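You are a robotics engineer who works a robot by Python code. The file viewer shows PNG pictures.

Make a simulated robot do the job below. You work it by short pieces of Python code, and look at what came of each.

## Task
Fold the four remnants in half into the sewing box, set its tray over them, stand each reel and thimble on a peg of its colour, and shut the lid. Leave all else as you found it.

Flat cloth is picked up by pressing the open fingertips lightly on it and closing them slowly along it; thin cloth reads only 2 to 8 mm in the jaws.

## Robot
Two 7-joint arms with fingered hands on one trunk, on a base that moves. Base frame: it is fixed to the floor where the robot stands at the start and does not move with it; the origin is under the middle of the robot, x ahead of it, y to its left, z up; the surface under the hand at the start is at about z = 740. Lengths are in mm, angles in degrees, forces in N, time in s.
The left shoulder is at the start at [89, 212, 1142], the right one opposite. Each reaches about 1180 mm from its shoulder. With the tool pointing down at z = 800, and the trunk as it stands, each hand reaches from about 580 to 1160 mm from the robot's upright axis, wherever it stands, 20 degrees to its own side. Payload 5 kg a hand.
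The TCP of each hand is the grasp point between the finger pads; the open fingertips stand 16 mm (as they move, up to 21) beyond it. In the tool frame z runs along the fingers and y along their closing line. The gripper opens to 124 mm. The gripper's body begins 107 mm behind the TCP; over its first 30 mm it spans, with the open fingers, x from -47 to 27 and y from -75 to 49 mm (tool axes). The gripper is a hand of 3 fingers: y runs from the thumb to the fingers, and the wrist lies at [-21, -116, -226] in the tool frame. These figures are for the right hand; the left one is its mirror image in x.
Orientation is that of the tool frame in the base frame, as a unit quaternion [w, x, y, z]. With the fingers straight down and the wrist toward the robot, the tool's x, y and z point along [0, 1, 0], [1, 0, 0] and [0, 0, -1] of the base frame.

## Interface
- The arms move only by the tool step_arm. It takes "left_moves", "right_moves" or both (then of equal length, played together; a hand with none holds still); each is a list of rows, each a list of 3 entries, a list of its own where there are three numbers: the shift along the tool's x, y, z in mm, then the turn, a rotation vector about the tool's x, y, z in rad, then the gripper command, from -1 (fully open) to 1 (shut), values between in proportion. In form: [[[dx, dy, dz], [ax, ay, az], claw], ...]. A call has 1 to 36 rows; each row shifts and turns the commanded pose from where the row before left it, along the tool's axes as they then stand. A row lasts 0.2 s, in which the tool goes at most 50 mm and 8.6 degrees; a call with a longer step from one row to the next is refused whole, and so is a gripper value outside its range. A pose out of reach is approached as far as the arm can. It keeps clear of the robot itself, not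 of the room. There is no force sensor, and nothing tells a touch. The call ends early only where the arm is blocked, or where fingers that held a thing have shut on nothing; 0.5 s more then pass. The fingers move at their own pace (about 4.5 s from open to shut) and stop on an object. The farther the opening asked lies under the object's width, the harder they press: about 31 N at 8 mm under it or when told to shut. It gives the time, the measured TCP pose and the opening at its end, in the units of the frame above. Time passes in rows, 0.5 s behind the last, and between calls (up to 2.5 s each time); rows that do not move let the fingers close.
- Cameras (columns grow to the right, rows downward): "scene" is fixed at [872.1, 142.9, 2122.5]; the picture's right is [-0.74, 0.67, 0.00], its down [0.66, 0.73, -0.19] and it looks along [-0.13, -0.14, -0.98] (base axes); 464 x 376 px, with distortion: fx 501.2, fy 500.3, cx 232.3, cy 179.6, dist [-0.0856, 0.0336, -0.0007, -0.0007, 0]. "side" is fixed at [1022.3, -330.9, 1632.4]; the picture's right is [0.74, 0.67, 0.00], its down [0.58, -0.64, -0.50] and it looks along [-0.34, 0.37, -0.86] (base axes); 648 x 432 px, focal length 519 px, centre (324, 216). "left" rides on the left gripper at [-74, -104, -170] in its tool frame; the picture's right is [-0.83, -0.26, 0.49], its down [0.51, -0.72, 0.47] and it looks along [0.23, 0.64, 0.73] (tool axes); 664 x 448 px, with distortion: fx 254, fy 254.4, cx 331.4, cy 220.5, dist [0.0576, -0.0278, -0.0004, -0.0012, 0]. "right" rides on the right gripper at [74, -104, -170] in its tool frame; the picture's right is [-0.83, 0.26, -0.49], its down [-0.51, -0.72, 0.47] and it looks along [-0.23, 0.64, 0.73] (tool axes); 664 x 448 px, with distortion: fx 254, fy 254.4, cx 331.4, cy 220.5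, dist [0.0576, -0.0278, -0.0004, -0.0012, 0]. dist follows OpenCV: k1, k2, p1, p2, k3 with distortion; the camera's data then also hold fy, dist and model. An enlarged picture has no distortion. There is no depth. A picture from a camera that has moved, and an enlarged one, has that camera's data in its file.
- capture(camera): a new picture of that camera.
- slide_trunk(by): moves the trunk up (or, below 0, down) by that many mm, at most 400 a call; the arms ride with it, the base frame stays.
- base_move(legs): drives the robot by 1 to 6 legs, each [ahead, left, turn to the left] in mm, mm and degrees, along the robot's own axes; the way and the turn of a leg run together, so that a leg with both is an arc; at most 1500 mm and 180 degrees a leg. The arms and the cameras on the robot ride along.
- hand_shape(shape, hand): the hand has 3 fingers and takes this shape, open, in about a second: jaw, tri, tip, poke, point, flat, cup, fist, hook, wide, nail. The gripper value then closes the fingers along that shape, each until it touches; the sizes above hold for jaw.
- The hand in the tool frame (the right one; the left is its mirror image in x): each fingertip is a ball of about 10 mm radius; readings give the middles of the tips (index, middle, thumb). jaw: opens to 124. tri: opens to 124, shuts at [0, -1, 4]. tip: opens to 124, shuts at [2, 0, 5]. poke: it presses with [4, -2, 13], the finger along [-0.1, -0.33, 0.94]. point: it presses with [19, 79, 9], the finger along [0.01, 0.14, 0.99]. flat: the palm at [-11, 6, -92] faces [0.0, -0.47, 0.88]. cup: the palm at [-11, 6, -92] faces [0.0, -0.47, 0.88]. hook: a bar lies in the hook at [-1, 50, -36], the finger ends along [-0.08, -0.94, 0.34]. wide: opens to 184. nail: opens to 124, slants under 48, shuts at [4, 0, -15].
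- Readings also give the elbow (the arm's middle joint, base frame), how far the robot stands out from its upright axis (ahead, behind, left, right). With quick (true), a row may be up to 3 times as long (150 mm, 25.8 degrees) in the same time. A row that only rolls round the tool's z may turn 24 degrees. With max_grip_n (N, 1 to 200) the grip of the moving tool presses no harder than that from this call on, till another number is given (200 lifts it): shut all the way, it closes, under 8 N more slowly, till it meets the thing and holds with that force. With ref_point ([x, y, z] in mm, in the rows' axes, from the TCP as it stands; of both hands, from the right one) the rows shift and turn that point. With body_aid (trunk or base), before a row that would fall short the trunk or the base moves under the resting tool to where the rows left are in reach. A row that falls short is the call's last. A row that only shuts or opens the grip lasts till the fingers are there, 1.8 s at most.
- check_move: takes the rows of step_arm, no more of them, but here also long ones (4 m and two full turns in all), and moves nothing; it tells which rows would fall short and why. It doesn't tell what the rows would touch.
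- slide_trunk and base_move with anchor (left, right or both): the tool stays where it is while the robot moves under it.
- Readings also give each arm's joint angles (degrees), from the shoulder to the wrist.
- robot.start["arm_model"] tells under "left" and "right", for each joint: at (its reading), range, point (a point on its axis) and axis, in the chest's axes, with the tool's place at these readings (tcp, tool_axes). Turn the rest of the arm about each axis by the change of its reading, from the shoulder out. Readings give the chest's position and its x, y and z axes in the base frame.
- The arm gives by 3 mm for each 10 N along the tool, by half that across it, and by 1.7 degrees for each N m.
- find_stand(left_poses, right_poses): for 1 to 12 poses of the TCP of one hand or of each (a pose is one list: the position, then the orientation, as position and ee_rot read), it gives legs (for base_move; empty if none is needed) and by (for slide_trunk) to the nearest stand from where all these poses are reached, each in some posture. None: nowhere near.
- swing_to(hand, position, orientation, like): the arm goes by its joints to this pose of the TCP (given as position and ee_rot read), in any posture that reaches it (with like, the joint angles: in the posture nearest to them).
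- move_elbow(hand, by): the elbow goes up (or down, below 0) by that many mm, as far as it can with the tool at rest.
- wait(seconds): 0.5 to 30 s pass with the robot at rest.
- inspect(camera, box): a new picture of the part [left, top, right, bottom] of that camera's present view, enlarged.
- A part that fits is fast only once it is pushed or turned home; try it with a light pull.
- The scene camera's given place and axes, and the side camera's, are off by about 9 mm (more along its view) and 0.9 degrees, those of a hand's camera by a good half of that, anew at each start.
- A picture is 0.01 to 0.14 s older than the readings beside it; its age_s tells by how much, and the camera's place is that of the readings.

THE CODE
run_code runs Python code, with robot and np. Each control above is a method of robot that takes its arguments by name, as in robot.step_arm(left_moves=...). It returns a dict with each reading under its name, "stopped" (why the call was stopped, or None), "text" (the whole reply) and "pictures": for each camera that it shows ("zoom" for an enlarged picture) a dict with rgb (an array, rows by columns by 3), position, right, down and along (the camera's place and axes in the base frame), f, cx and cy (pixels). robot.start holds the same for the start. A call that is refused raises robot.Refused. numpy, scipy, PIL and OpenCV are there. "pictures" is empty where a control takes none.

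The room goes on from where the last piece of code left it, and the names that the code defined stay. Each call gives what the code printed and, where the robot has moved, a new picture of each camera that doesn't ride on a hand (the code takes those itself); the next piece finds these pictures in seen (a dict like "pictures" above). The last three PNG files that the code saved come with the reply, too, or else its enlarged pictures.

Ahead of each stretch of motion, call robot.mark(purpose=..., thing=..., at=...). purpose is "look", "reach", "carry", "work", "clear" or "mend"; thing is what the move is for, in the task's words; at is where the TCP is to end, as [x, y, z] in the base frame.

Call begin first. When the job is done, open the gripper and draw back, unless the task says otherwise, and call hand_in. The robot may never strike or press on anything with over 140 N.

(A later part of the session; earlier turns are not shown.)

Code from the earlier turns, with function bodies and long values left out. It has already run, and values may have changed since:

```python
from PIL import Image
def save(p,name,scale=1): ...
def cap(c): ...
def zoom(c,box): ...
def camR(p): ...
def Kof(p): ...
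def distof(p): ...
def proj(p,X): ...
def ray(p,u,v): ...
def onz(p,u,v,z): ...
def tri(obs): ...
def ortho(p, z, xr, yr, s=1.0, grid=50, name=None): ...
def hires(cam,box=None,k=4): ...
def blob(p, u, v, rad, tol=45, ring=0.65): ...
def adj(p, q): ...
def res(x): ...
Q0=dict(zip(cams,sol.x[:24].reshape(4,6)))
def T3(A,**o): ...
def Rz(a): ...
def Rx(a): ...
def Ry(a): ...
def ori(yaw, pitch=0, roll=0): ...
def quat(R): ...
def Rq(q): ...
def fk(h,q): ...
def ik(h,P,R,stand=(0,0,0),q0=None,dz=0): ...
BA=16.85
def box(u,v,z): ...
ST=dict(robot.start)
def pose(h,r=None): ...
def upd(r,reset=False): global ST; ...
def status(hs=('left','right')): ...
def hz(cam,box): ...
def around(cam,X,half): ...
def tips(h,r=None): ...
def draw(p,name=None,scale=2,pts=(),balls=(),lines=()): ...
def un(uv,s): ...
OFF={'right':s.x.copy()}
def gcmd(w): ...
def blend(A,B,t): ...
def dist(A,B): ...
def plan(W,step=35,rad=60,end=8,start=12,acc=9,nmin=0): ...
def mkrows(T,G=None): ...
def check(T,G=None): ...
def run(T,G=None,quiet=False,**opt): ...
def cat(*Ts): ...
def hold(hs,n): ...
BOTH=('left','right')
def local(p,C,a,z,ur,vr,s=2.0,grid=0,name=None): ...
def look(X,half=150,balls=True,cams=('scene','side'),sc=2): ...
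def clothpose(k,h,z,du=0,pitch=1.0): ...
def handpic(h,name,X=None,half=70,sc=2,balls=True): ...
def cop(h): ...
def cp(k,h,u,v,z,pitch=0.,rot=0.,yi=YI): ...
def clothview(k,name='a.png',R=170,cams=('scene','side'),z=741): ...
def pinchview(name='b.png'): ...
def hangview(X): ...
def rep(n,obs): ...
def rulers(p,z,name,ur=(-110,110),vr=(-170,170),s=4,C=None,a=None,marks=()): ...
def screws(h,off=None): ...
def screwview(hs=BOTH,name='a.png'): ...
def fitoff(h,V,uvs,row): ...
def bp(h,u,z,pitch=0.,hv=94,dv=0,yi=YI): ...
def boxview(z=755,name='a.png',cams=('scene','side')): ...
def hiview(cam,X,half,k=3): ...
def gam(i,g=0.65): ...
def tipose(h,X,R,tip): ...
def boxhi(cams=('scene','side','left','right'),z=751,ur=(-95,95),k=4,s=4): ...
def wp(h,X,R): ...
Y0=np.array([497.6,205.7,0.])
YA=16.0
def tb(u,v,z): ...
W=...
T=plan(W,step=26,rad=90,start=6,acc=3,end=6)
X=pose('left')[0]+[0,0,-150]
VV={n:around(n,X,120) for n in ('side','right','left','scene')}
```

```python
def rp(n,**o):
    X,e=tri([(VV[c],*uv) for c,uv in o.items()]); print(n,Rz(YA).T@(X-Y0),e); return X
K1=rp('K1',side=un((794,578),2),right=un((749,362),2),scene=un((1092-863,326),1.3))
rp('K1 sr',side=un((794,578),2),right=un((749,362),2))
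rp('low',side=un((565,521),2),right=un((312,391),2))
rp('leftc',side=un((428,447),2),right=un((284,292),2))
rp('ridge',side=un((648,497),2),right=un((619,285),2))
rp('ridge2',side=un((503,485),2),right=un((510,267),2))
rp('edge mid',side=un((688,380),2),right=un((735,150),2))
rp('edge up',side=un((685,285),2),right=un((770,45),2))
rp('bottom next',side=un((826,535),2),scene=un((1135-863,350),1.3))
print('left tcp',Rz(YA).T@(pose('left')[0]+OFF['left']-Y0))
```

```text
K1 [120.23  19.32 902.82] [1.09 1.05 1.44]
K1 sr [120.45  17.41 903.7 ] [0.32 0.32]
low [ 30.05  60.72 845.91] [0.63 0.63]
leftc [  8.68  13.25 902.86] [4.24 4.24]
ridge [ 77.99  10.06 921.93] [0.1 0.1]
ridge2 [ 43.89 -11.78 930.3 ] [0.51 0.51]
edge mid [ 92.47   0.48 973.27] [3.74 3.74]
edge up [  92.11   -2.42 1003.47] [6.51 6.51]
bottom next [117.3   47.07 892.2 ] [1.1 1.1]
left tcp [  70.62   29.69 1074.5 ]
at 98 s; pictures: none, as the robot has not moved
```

```python
RG=ori(YA+18,0,68); GP=tb(116,24,916)
T=plan({'right':[wp('right',tb(120,-130,950),ori(YA+22,4,55)),wp('right',GP-np.array([-0.28,0.96,-0.25])*35,RG)]},step=35,rad=60)
check(T)
# the planned lay-down poses, for reach
for u,v,z in [(-75,110,1000),(-75,-60,765)]:
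    q,e,m,_=ik('left',tb(u,v,z),ori(YA-80,10),ST['robot x, y, heading'],ST['left_joint angles']); print('L',round(e),round(m),np.round(q))
for u,v,z in [(110,110,1020),(110,-90,765)]:
    q,e,m,_=ik('right',tb(u,v,z),ori(YA+70,10),ST['robot x, y, heading'],ST['right_joint angles']); print('R',round(e),round(m),np.round(q))
```

```text
16 rows: every row is in reach
right fingertips at the last pose, as now bent (base frame): [[632.0, 254.0, 931.0], [637.0, 247.0, 909.0], [587.0, 218.0, 925.0]]
L 0 12 [111.  85. -68. 132. 120. -57. -33.]
L 0 13 [ 99.  62. -88. 131.  74. -36.  -8.]
R 0 39 [115.  16. -70.  98.  80. -61.   5.]
R 0 41 [ 87.  36. -64. 103.  77. -54. -20.]
at 98 s; pictures: scene, side
```

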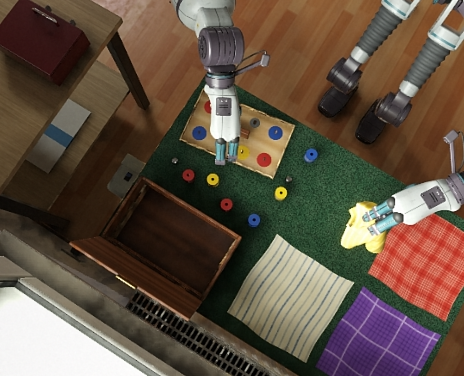

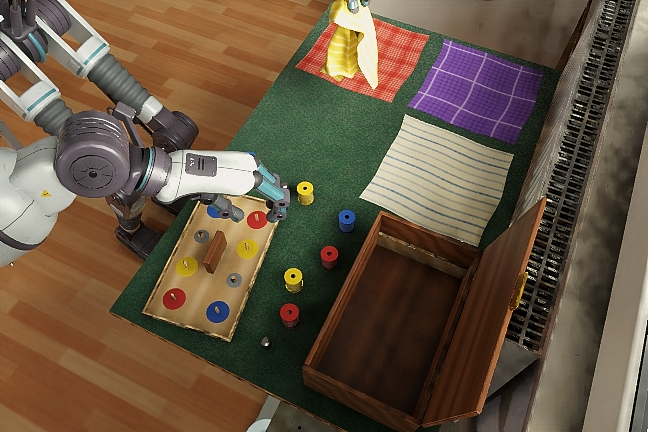

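```python
robot.mark(purpose='mend',thing='yellow remnant',at=[float(x) for x in GP])
run(T,gcmd(30))
VV={n:around(n,GP,80) for n in ('side','right','scene')}
for n,f in zip(VV,'abc'): draw(VV[n],f+'.png',1.8,pts=[GP,K1])
```

```text
t 101.8 stopped None base [-53.1, -36.5, 11.4] chest [16.6, -18.7, 1153.4]
  right [613.5 232.3 925.8] meas-cmd [ 1.01 -0.14 -0.55] rot [0.28 0.06 0.01] gap 30.4 tips [[7.1, 25.0, 5.3], [-16.0, 25.3, 5.2], [0.6, -25.5, 2.8]] q [80.0, 32.0, -50.0, 104.0, 86.0, -40.0, 47.0]
at 102 s; pictures: scene, side, a.png, b.png, c.png
```

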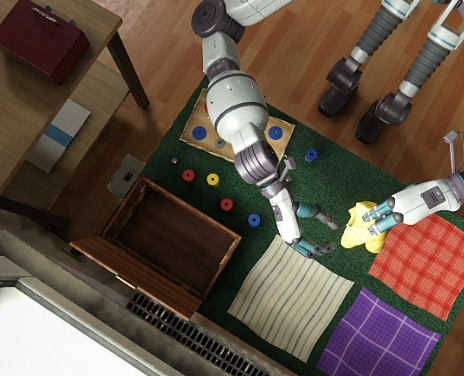

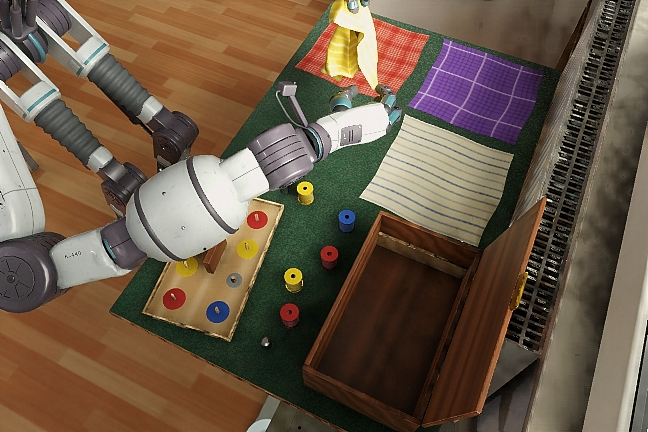

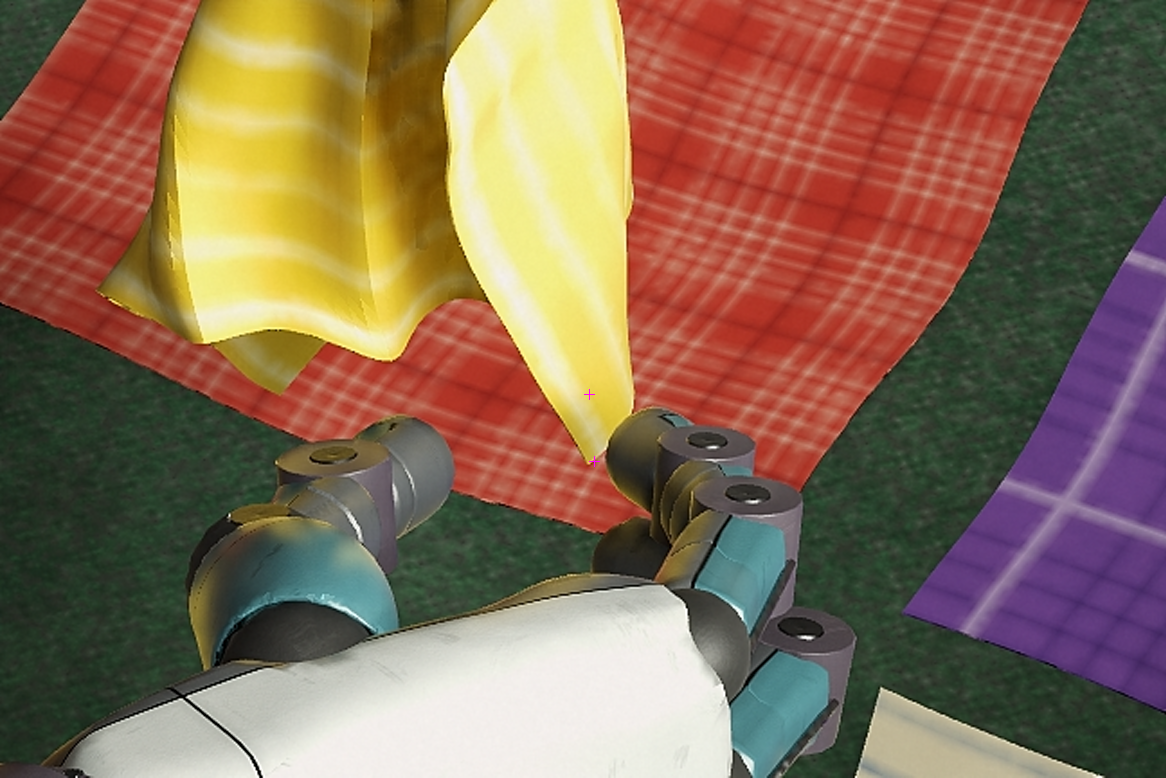

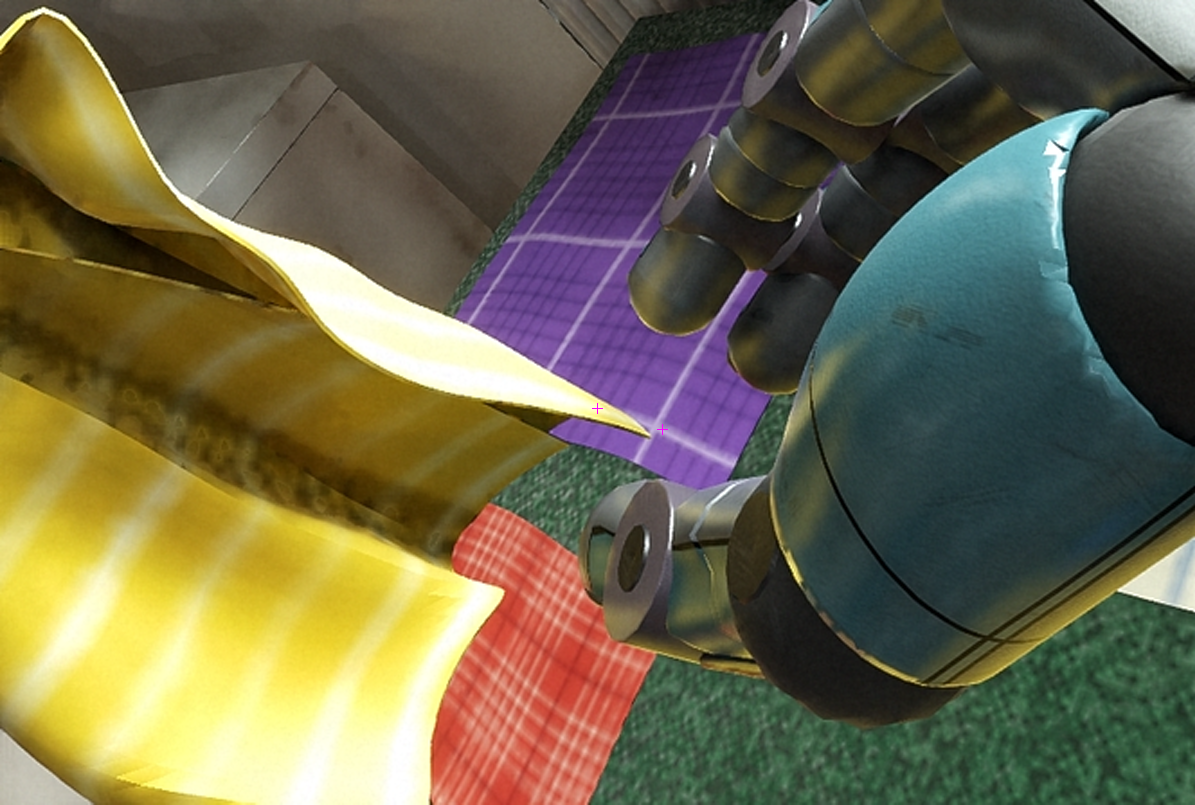

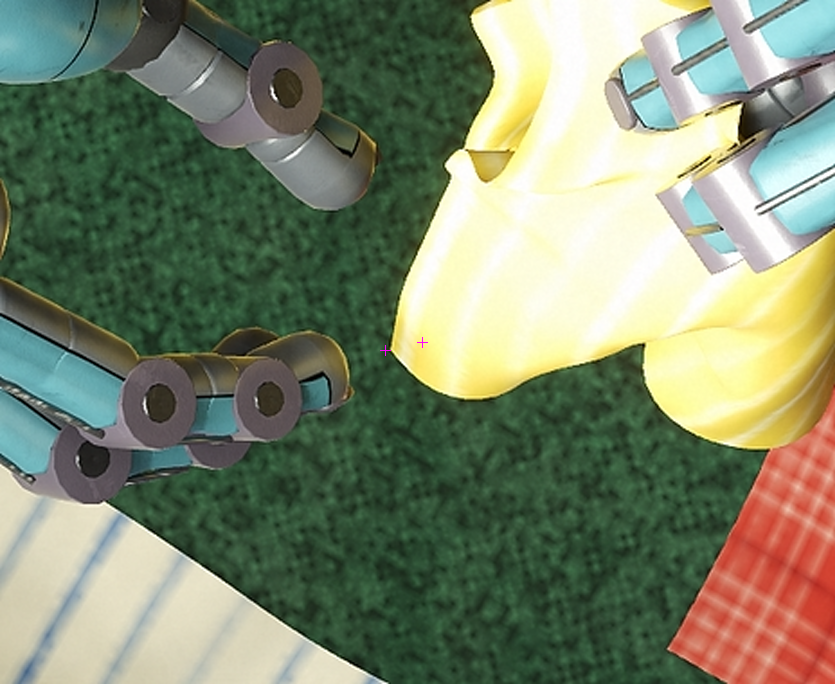

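```python
GP=tb(116,25,918)
robot.mark(purpose='mend',thing='yellow remnant',at=[float(x) for x in GP])
T=plan({'right':[wp('right',GP,RG)]},step=10,end=4); T=cat(T,{'right':[T['right'][-1]]})
run(T,[gcmd(30)]*(len(T['right'])-1)+[1])
VV={n:around(n,GP,80) for n in ('side','right','scene')}
for n,f in zip(VV,'abc'): draw(VV[n],f+'.png',1.8)
```

```text
t 105.4 stopped None base [-53.1, -36.5, 11.4] chest [16.8, -19.0, 1152.3]
  right [602.7 266.6 918.9] meas-cmd [ 0.28 -0.41 -0.7 ] rot [ 0.2  -0.08  0.03] gap 0.0 tips [[8.6, 2.2, 5.6], [-18.2, 0.1, 4.1], [-2.5, -11.5, 3.8]] q [80.0, 29.0, -53.0, 104.0, 82.0, -39.0, 50.0]
at 106 s; pictures: scene, side, a.png, b.png, c.png
```

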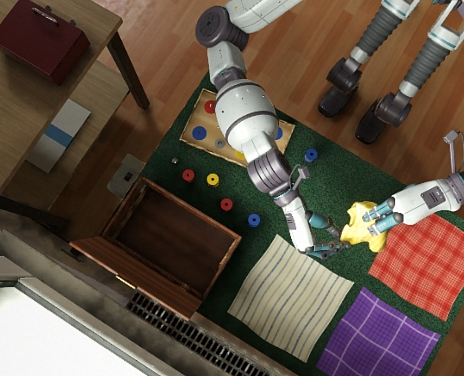

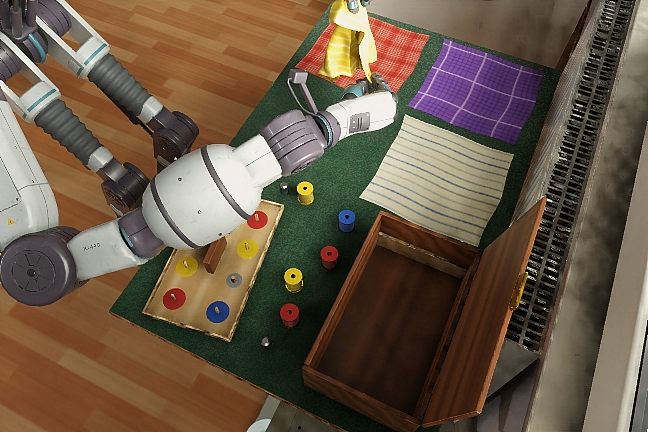

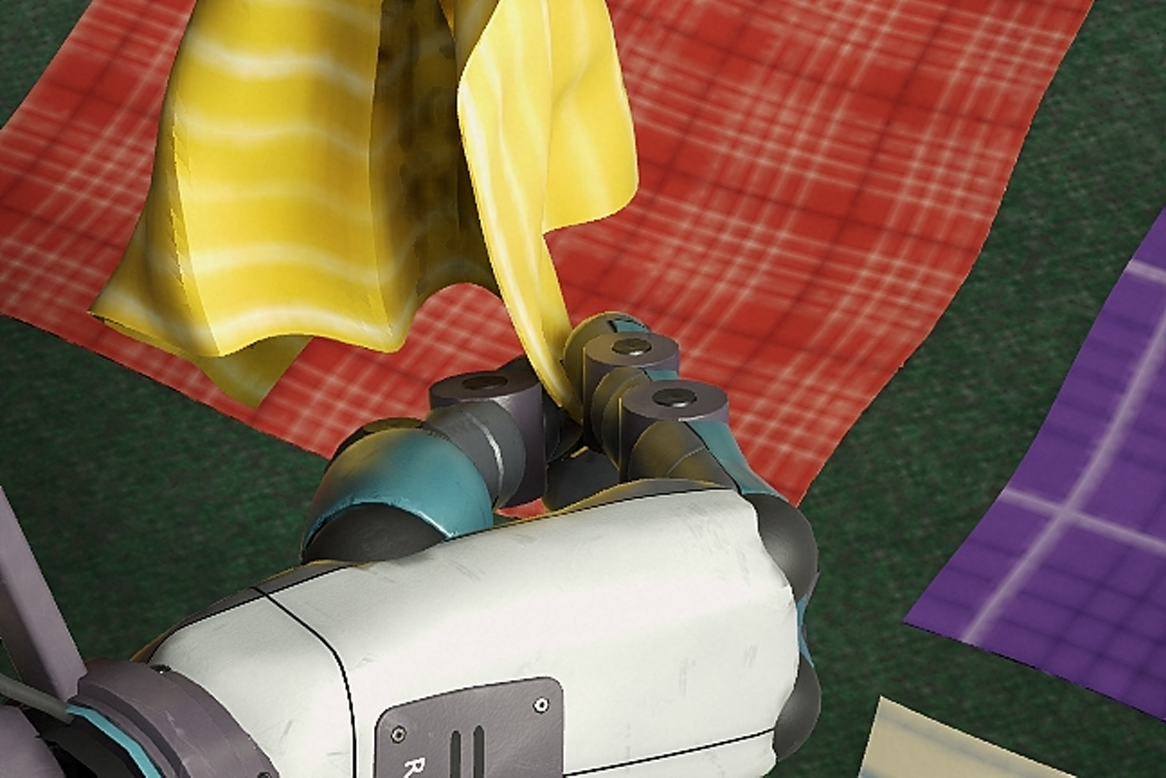

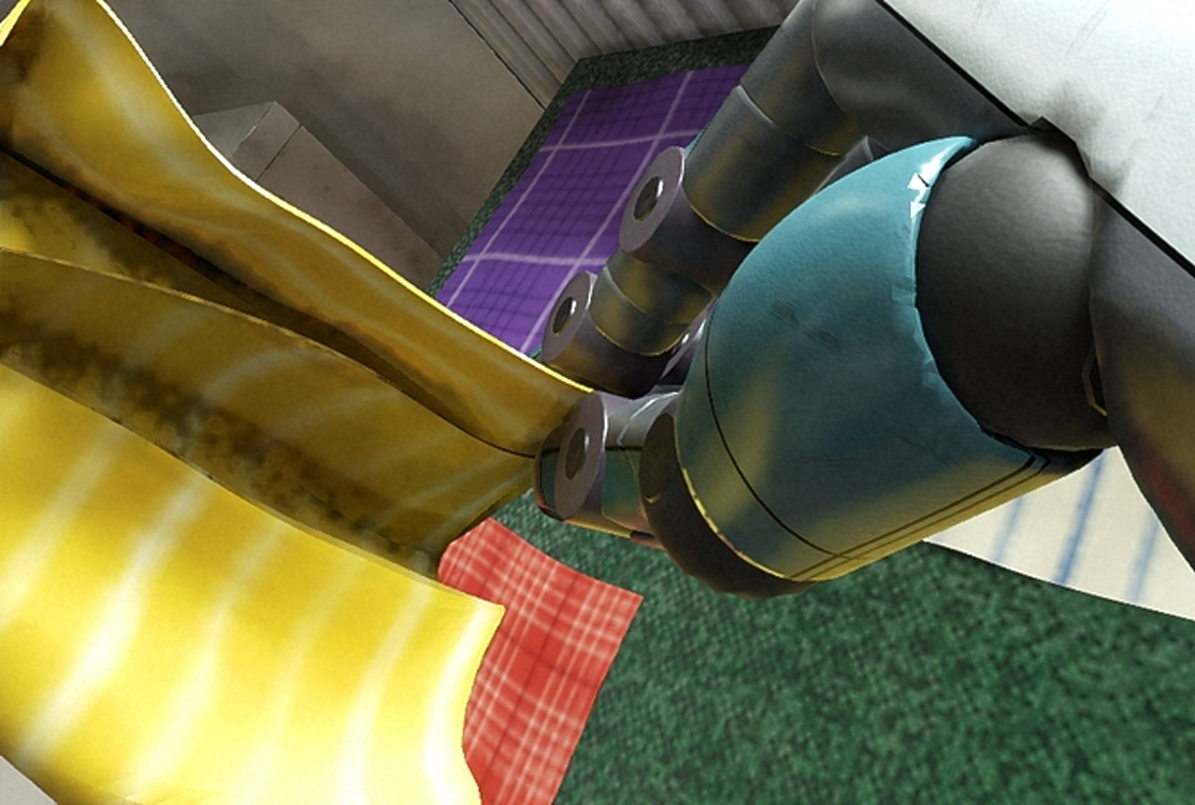

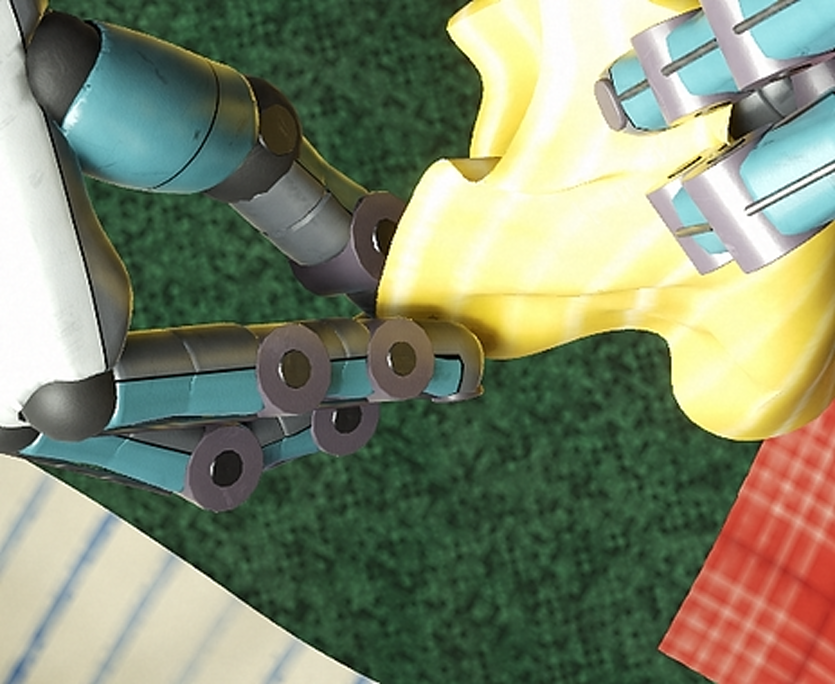

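```python
W={'left':[wp('left',tb(-5,70,1050),ori(YA-58,22)),wp('left',tb(-62,105,1000),ori(YA-85,12))],
   'right':[wp('right',tb(135,60,960),ori(YA+50,5,38)),wp('right',tb(108,105,1012),ori(YA+78,8,8))]}
T=plan(W,step=24,rad=80,start=6,acc=3,end=6); r=check(T)
if 'every row' in r['text']:
    robot.mark(purpose='mend',thing='yellow remnant',at=[float(x) for x in T['left'][-1][0]])
    run(T)
    X=tb(20,105,890)
    for cam,n in (('scene','a.png'),('side','b.png')): draw(around(cam,X,170),n,2)
    Image.fromarray(np.vstack([draw(adj(cap(h),Q0[h]),None,1.5) for h in BOTH])).save('c.png')
```

```text
28 rows: every row is in reach
left fingertips at the last pose, as now bent (base frame): [[403.0, 279.0, 997.0], [426.0, 291.0, 998.0], [408.0, 296.0, 995.0]]
right fingertips at the last pose, as now bent (base frame): [[564.0, 344.0, 1009.0], [590.0, 344.0, 1006.0], [575.0, 331.0, 1007.0]]
t 112.8 stopped None base [-53.1, -36.5, 11.4] chest [16.6, -19.0, 1152.7]
  left [ 411.1  287.7 1001.8] meas-cmd [ 1.24  0.16 -0.6 ] rot [-0.03  0.01  0.08] gap 0.0 tips [[-9.4, 3.9, 4.5], [16.3, 2.3, 3.8], [2.7, -9.8, 3.3]] q [123.0, 82.0, -82.0, 129.0, 125.0, -56.0, -41.0]
  right [ 571.8  341.7 1012.9] meas-cmd [-0.87 -0.   -0.7 ] rot [-0.01  0.12  0.06] gap 0.0 tips [[8.1, 1.2, 3.2], [-17.7, 1.2, 4.2], [-3.1, -8.7, 2.4]] q [109.0, 12.0, -61.0, 89.0, 90.0, -72.0, -9.0]
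at 114 s; pictures: scene, side, a.png, b.png, c.png
```

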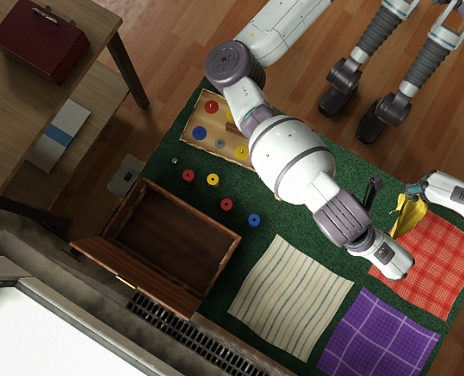

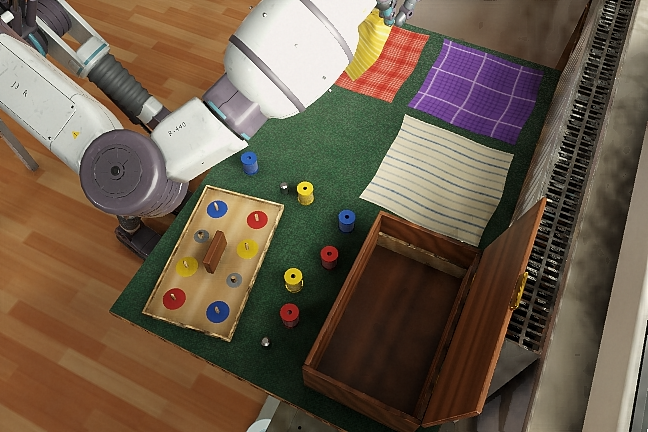

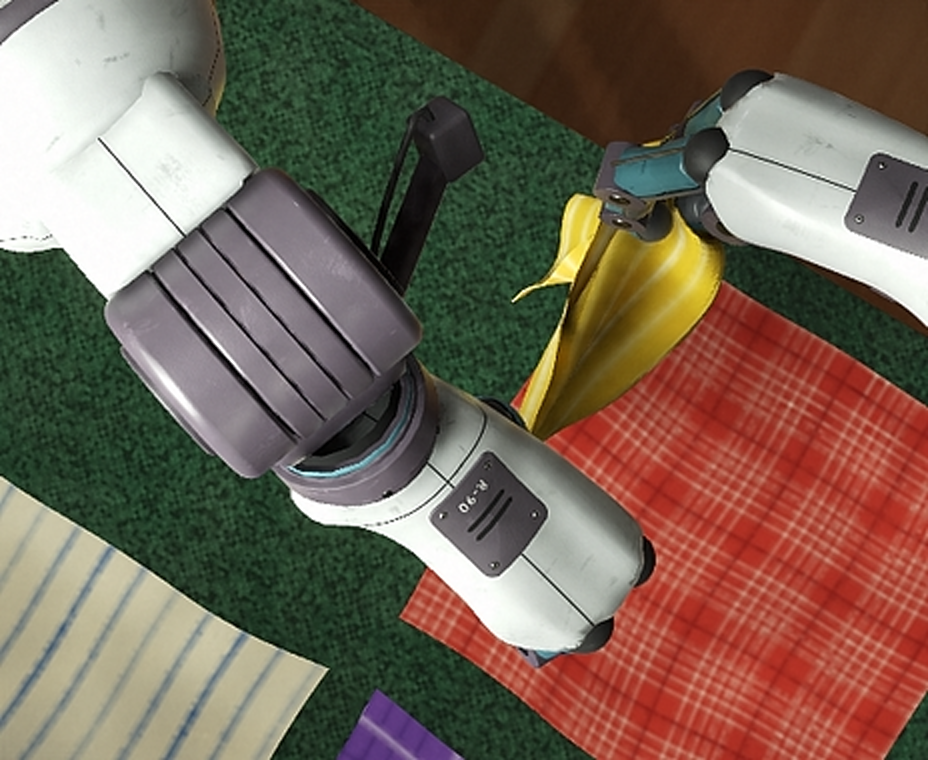

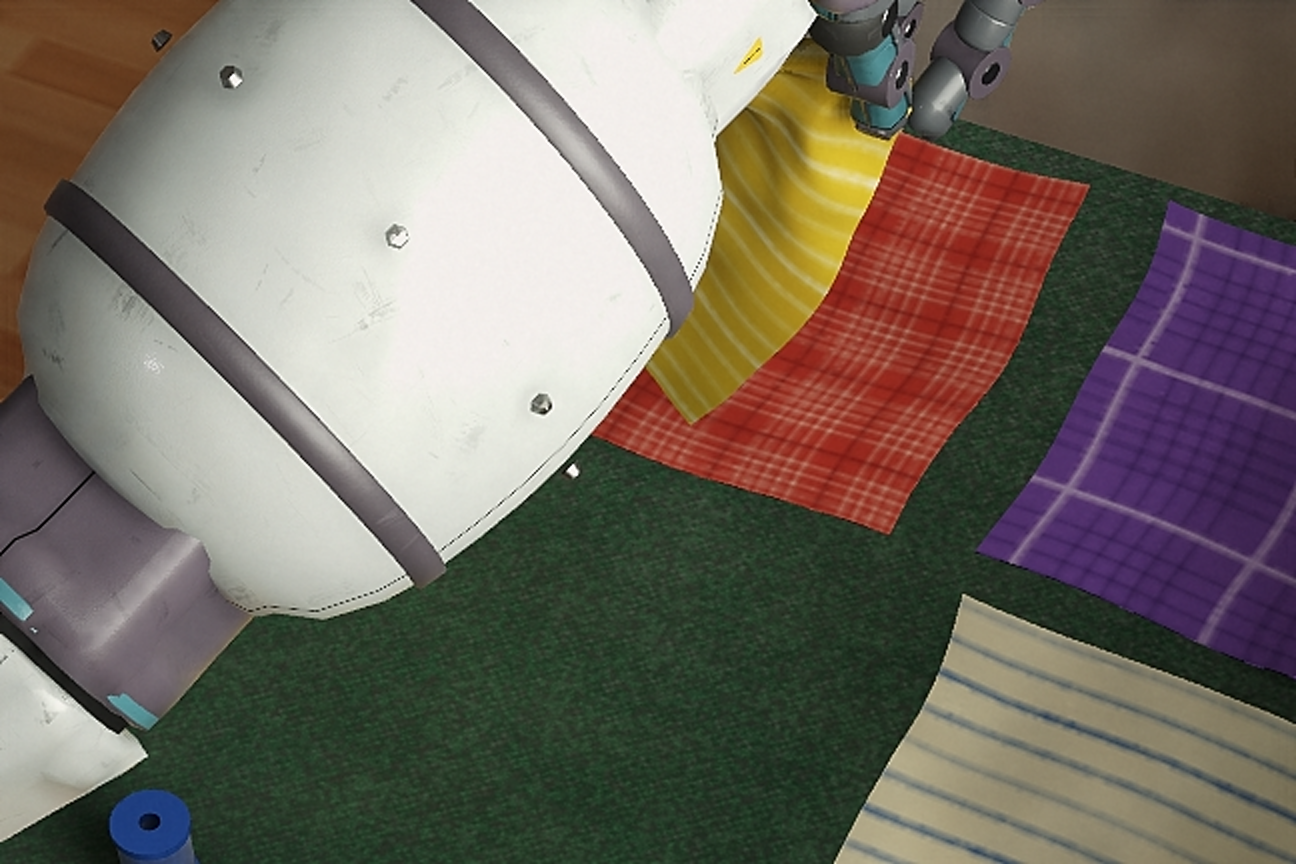

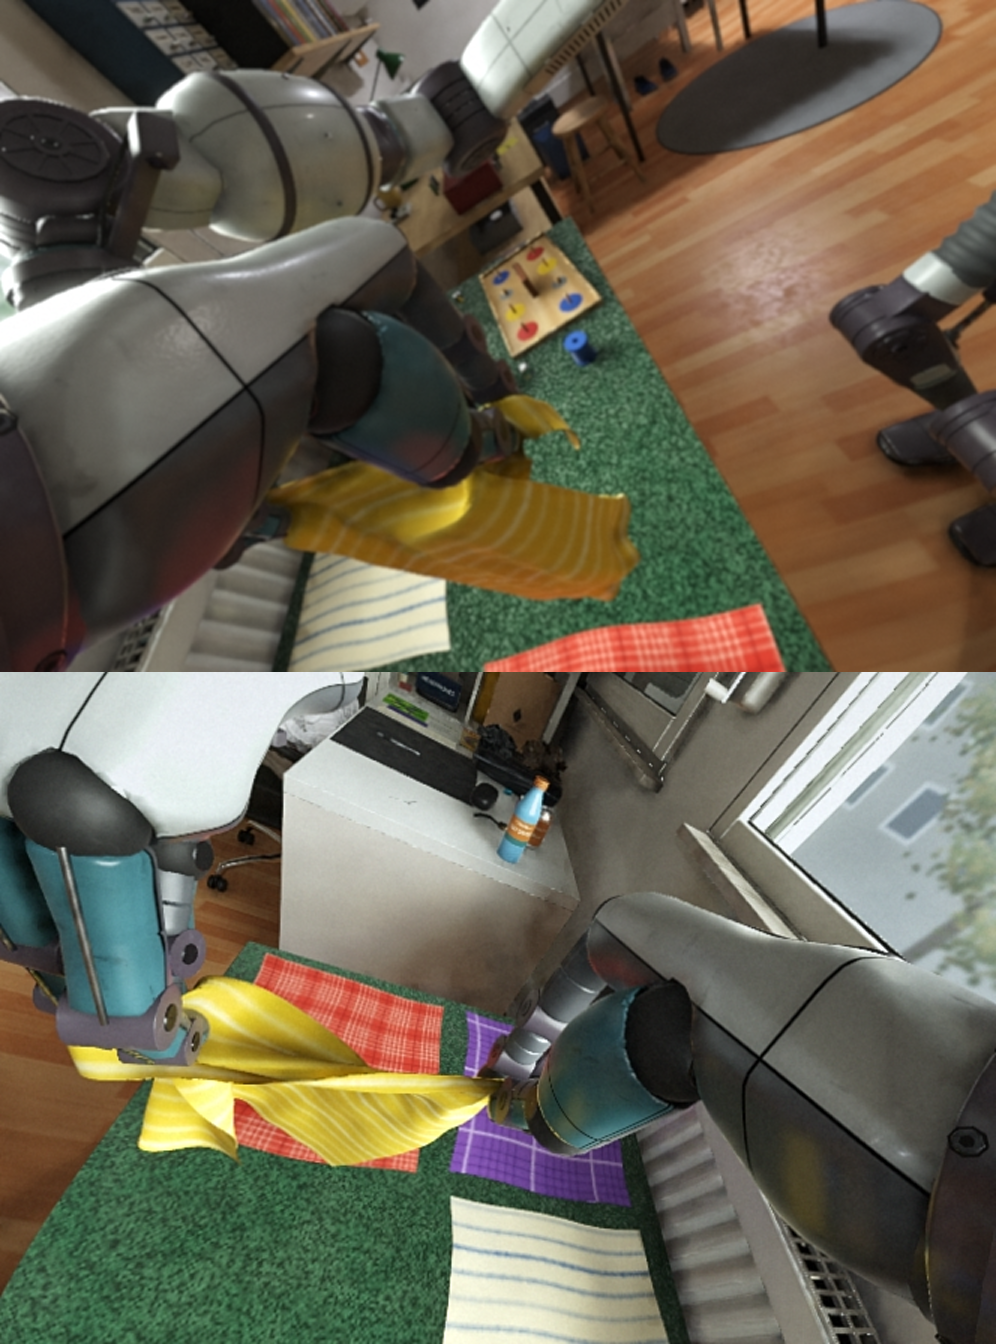

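```python
X=tb(20,105,890)
VV={'scene':around('scene',X,170),'side':around('side',X,170),'right':adj(cap('right'),Q0['right']),'left':adj(cap('left'),Q0['left'])}
rp('K2',scene=un((513,302),2),right=un((238,1162-672),1.5))
rp('K3',side=un((692,423),2),right=un((335,1165-672),1.5))
rp('nearfold',scene=un((575,195),2),right=un((138,1147-672),1.5))
draw(around('right',tb(-30,100,900),130),'a.png',2); draw(around('left',tb(0,110,900),90),'b.png',2);
```

```text
K2 [-11.74  88.05 897.15] [1.32 1.32]
K3 [ 37.96 128.41 793.25] [6.35 6.35]
nearfold [-63.66  85.58 906.56] [4.03 4.03]
at 117 s; pictures: a.png, b.png
```

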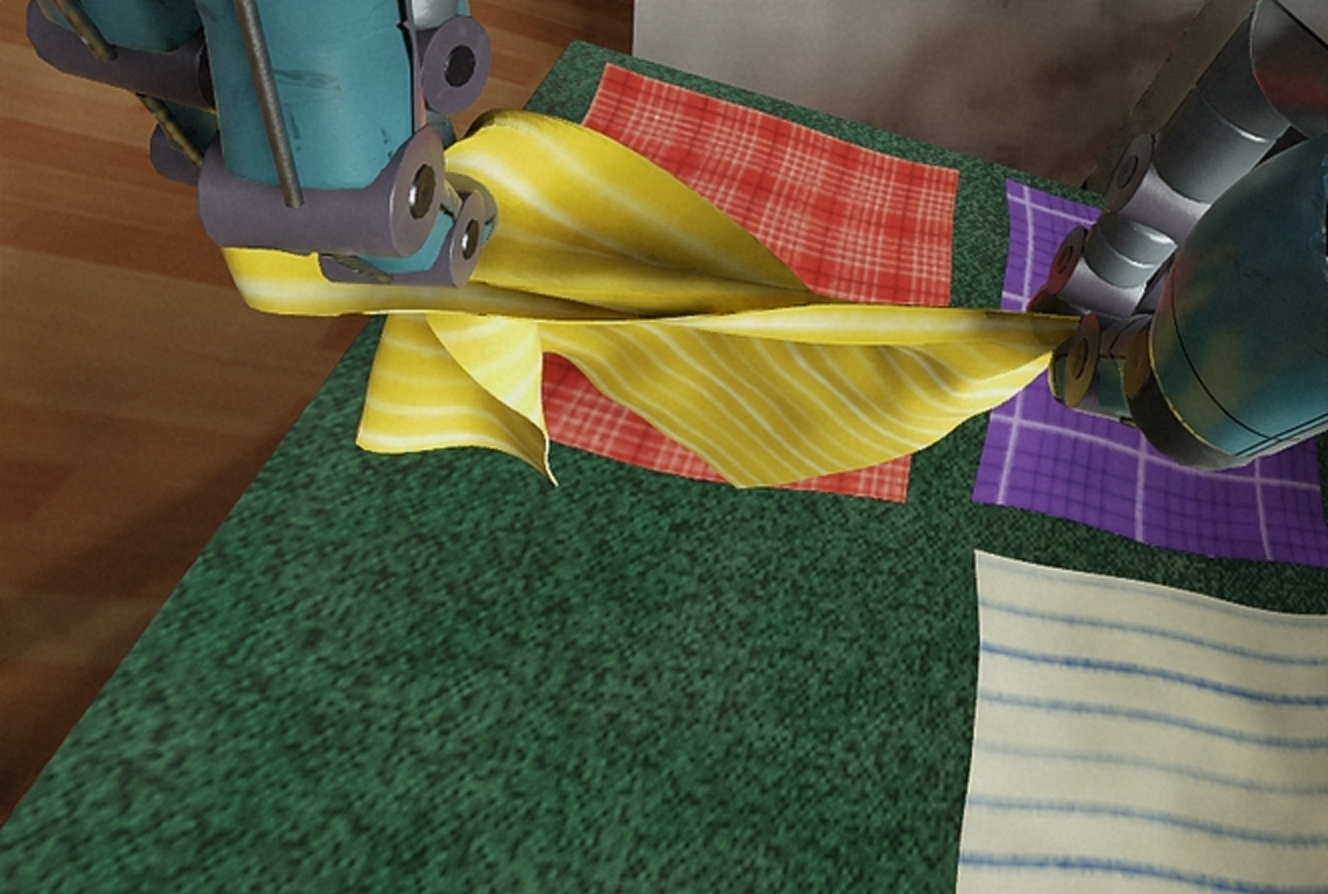

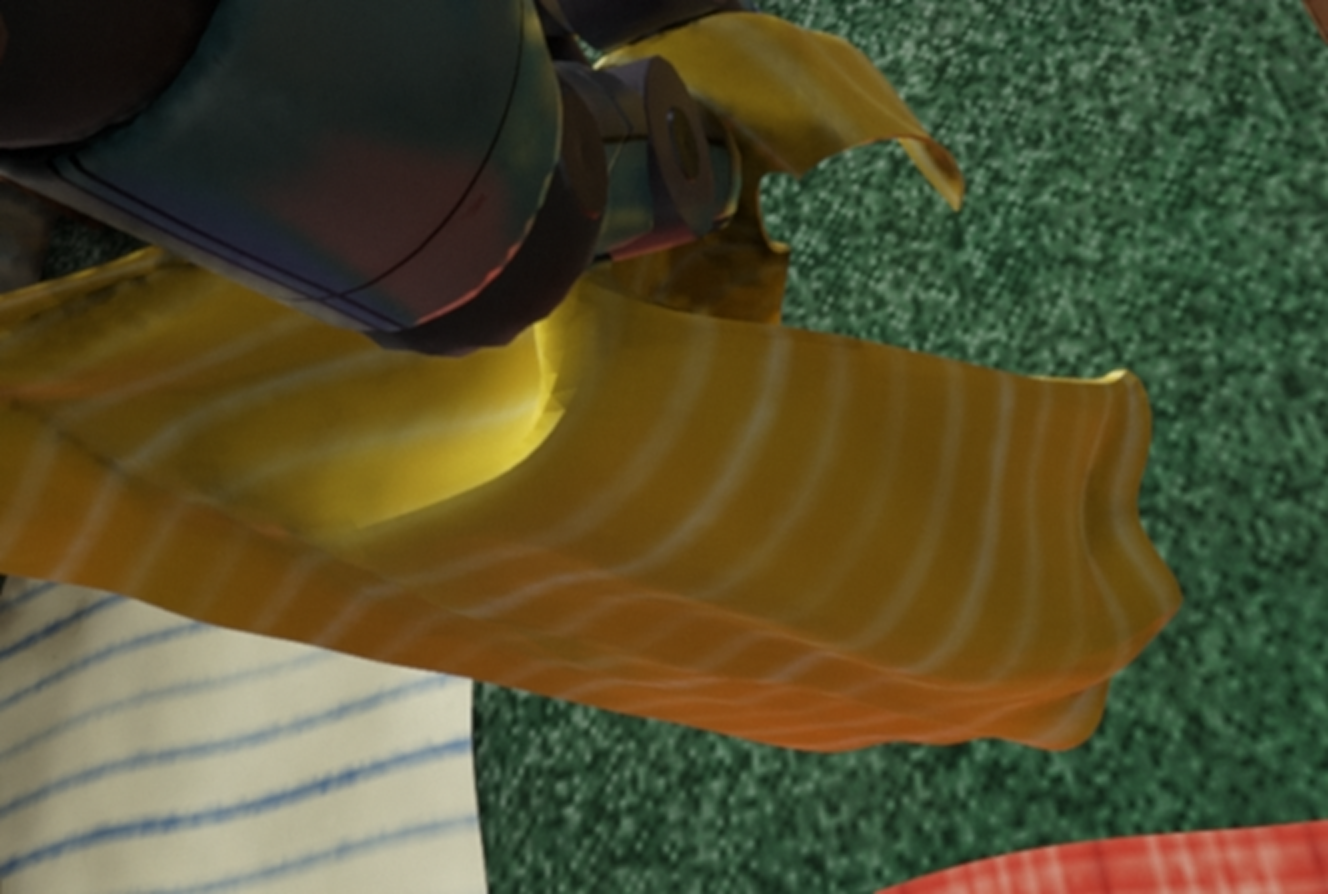

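```python
T1=plan({'left':[wp('left',tb(15,70,975),ori(YA-75,15))],'right':[wp('right',tb(95,35,1115),ori(YA+65,18,5))]},step=22,start=6,acc=3,end=6); r=check(T1)
if 'every row' in r['text']:
    robot.mark(purpose='mend',thing='yellow remnant',at=[float(x) for x in T1['right'][-1][0]])
    run(T1)
    T2=cat(hold(['left'],1),plan({'left':[wp('left',tb(-15,130,1000),ori(YA-70,15)),wp('left',tb(20,260,930),ori(YA-40,15,-25))]},step=25,start=6,acc=5))
    robot.mark(purpose='clear',thing='yellow remnant',at=[float(x) for x in T2['left'][-1][0]])
    run(T2,gcmd(36))
    X=tb(85,40,930)
    VV={n:around(n,X,190) for n in ('side','right','left','scene')}
    draw(VV['side'],'a.png',2); draw(VV['left'],'b.png',2)
    Image.fromarray(np.hstack([draw(VV['right'],None,1.3)[:488],draw(VV['scene'],None,1.3)[:488]])).save('c.png')
```

```text
13 rows: every row is in reach
left fingertips at the last pose, as now bent (base frame): [[488.0, 265.0, 972.0], [509.0, 281.0, 972.0], [491.0, 284.0, 970.0]]
right fingertips at the last pose, as now bent (base frame): [[572.0, 274.0, 1113.0], [598.0, 271.0, 1111.0], [583.0, 263.0, 1110.0]]
t 122.7 stopped None base [-53.1, -36.5, 11.4] chest [16.7, -19.0, 1152.9]
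  left [495.3 274.6 981.5] meas-cmd [ 1.78 -0.52  4.1 ] rot [-0.06 -0.74  0.1 ] gap 0.0 tips [[-9.4, 3.9, 4.5], [15.7, 4.1, 3.7], [2.7, -9.8, 3.3]] q [122.0, 76.0, -85.0, 124.0, 116.0, -46.0, -32.0]
  right [ 579.5  271.2 1110.5] meas-cmd [ 0.03  0.37 -6.1 ] rot [-0.13  0.07 -0.15] gap 0.0 tips [[7.2, 2.0, 5.3], [-17.7, 1.2, 4.2], [-3.3, -9.4, 2.6]] q [110.0, 23.0, -55.0, 105.0, 82.0, -66.0, 8.0]
t 126.9 stopped None base [-53.1, -36.5, 11.4] chest [16.7, -18.8, 1152.9]
  left [447.2 459.1 930.2] meas-cmd [ 1.24 -0.04 -2.2 ] rot [ 0.02 -0.15 -0.32] gap 38.5 tips [[-7.2, 27.9, 4.0], [16.1, 28.0, 4.8], [0.0, -28.9, 2.8]] q [112.0, 93.0, -86.0, 113.0, 137.0, -44.0, -34.0]
at 127 s; pictures: scene, side, a.png, b.png, c.png
```

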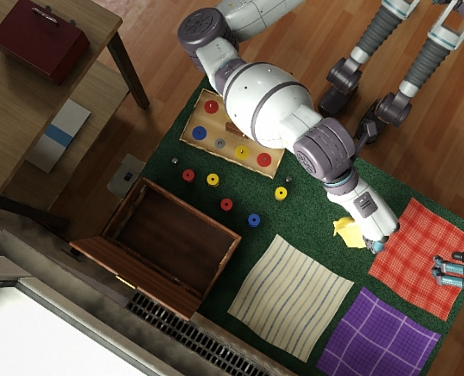

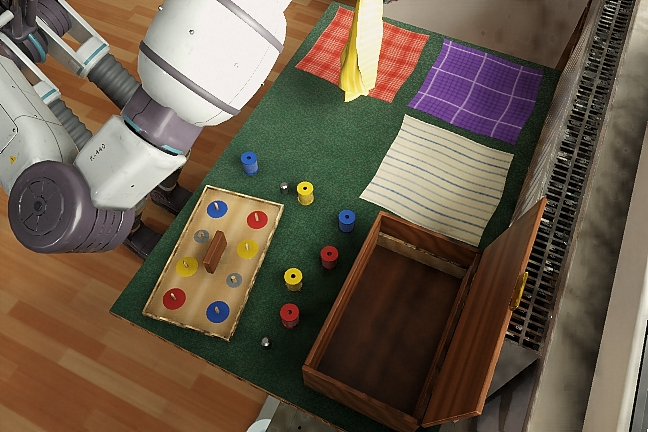

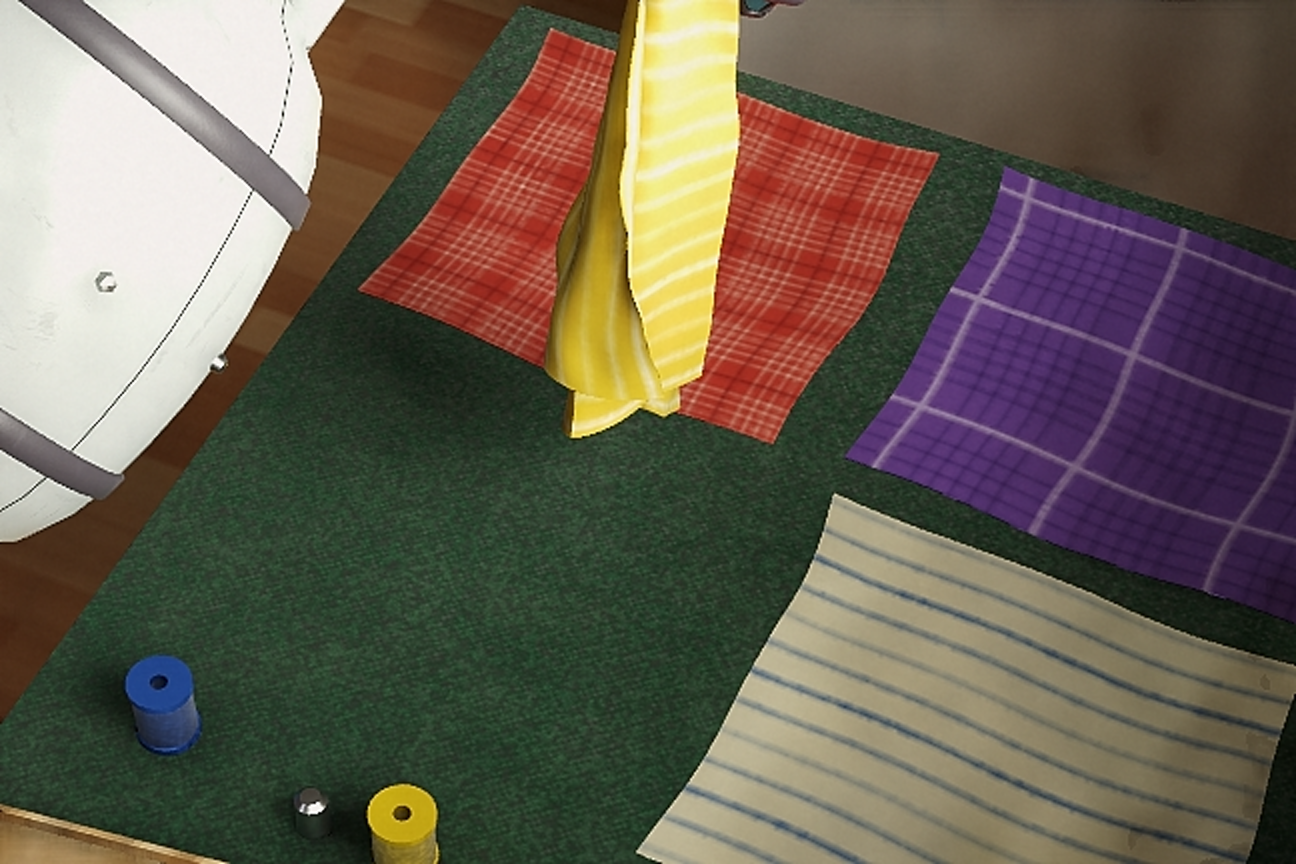

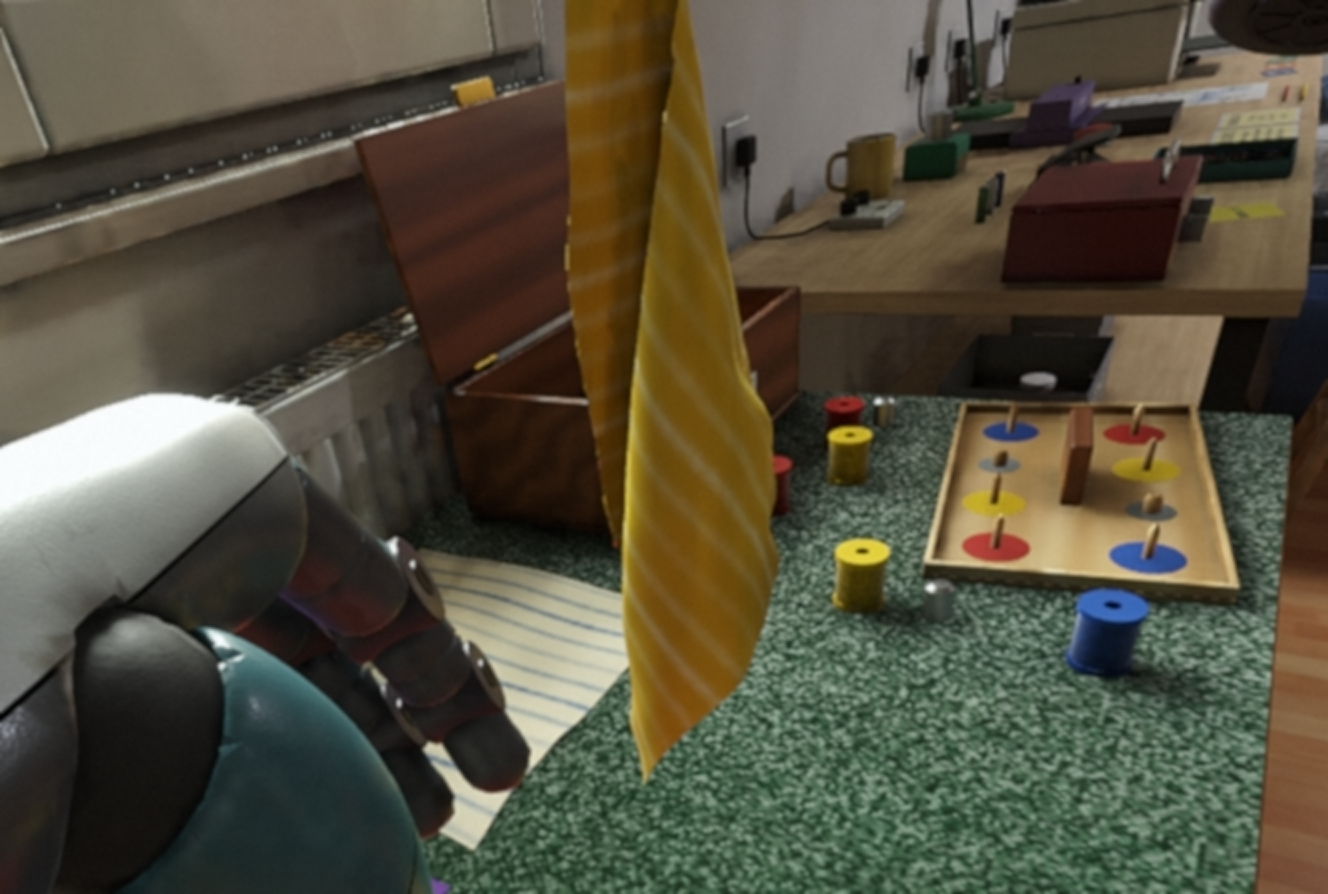

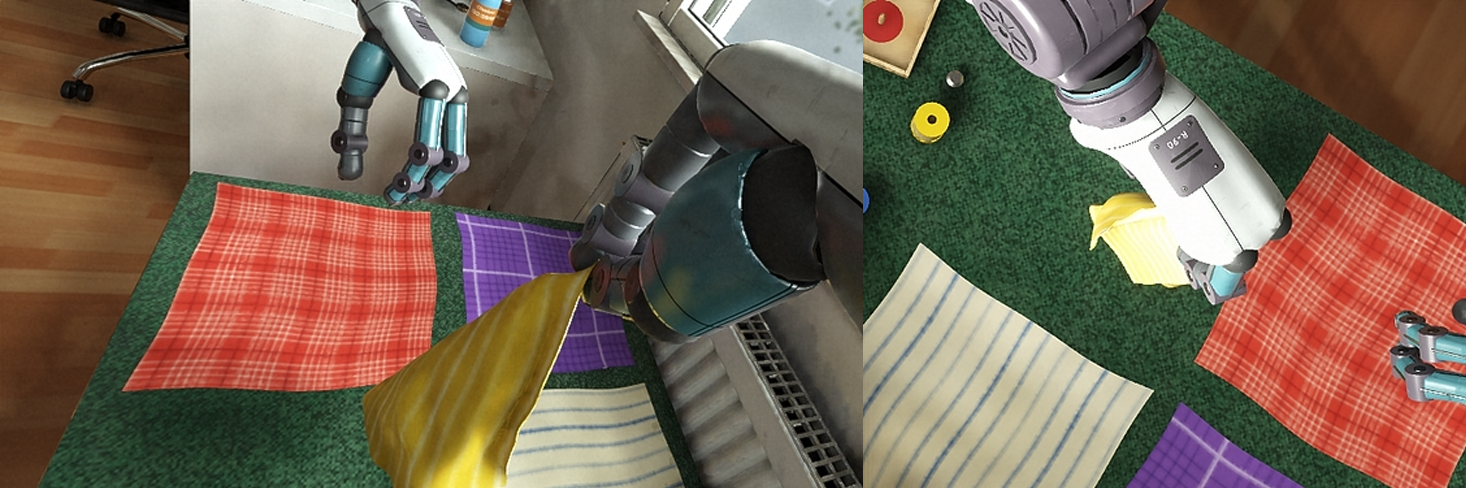

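```python
X=tb(85,10,880)
VV={n:around(n,X,70) for n in ('side','right','left','scene')}
draw(VV['side'],'a.png',2); draw(VV['scene'],'b.png',2.4)
Image.fromarray(np.vstack([draw(VV['right'],None,1.5),draw(VV['left'],None,1.5)])).save('c.png')
```

```text
at 128 s; pictures: a.png, b.png, c.png
```

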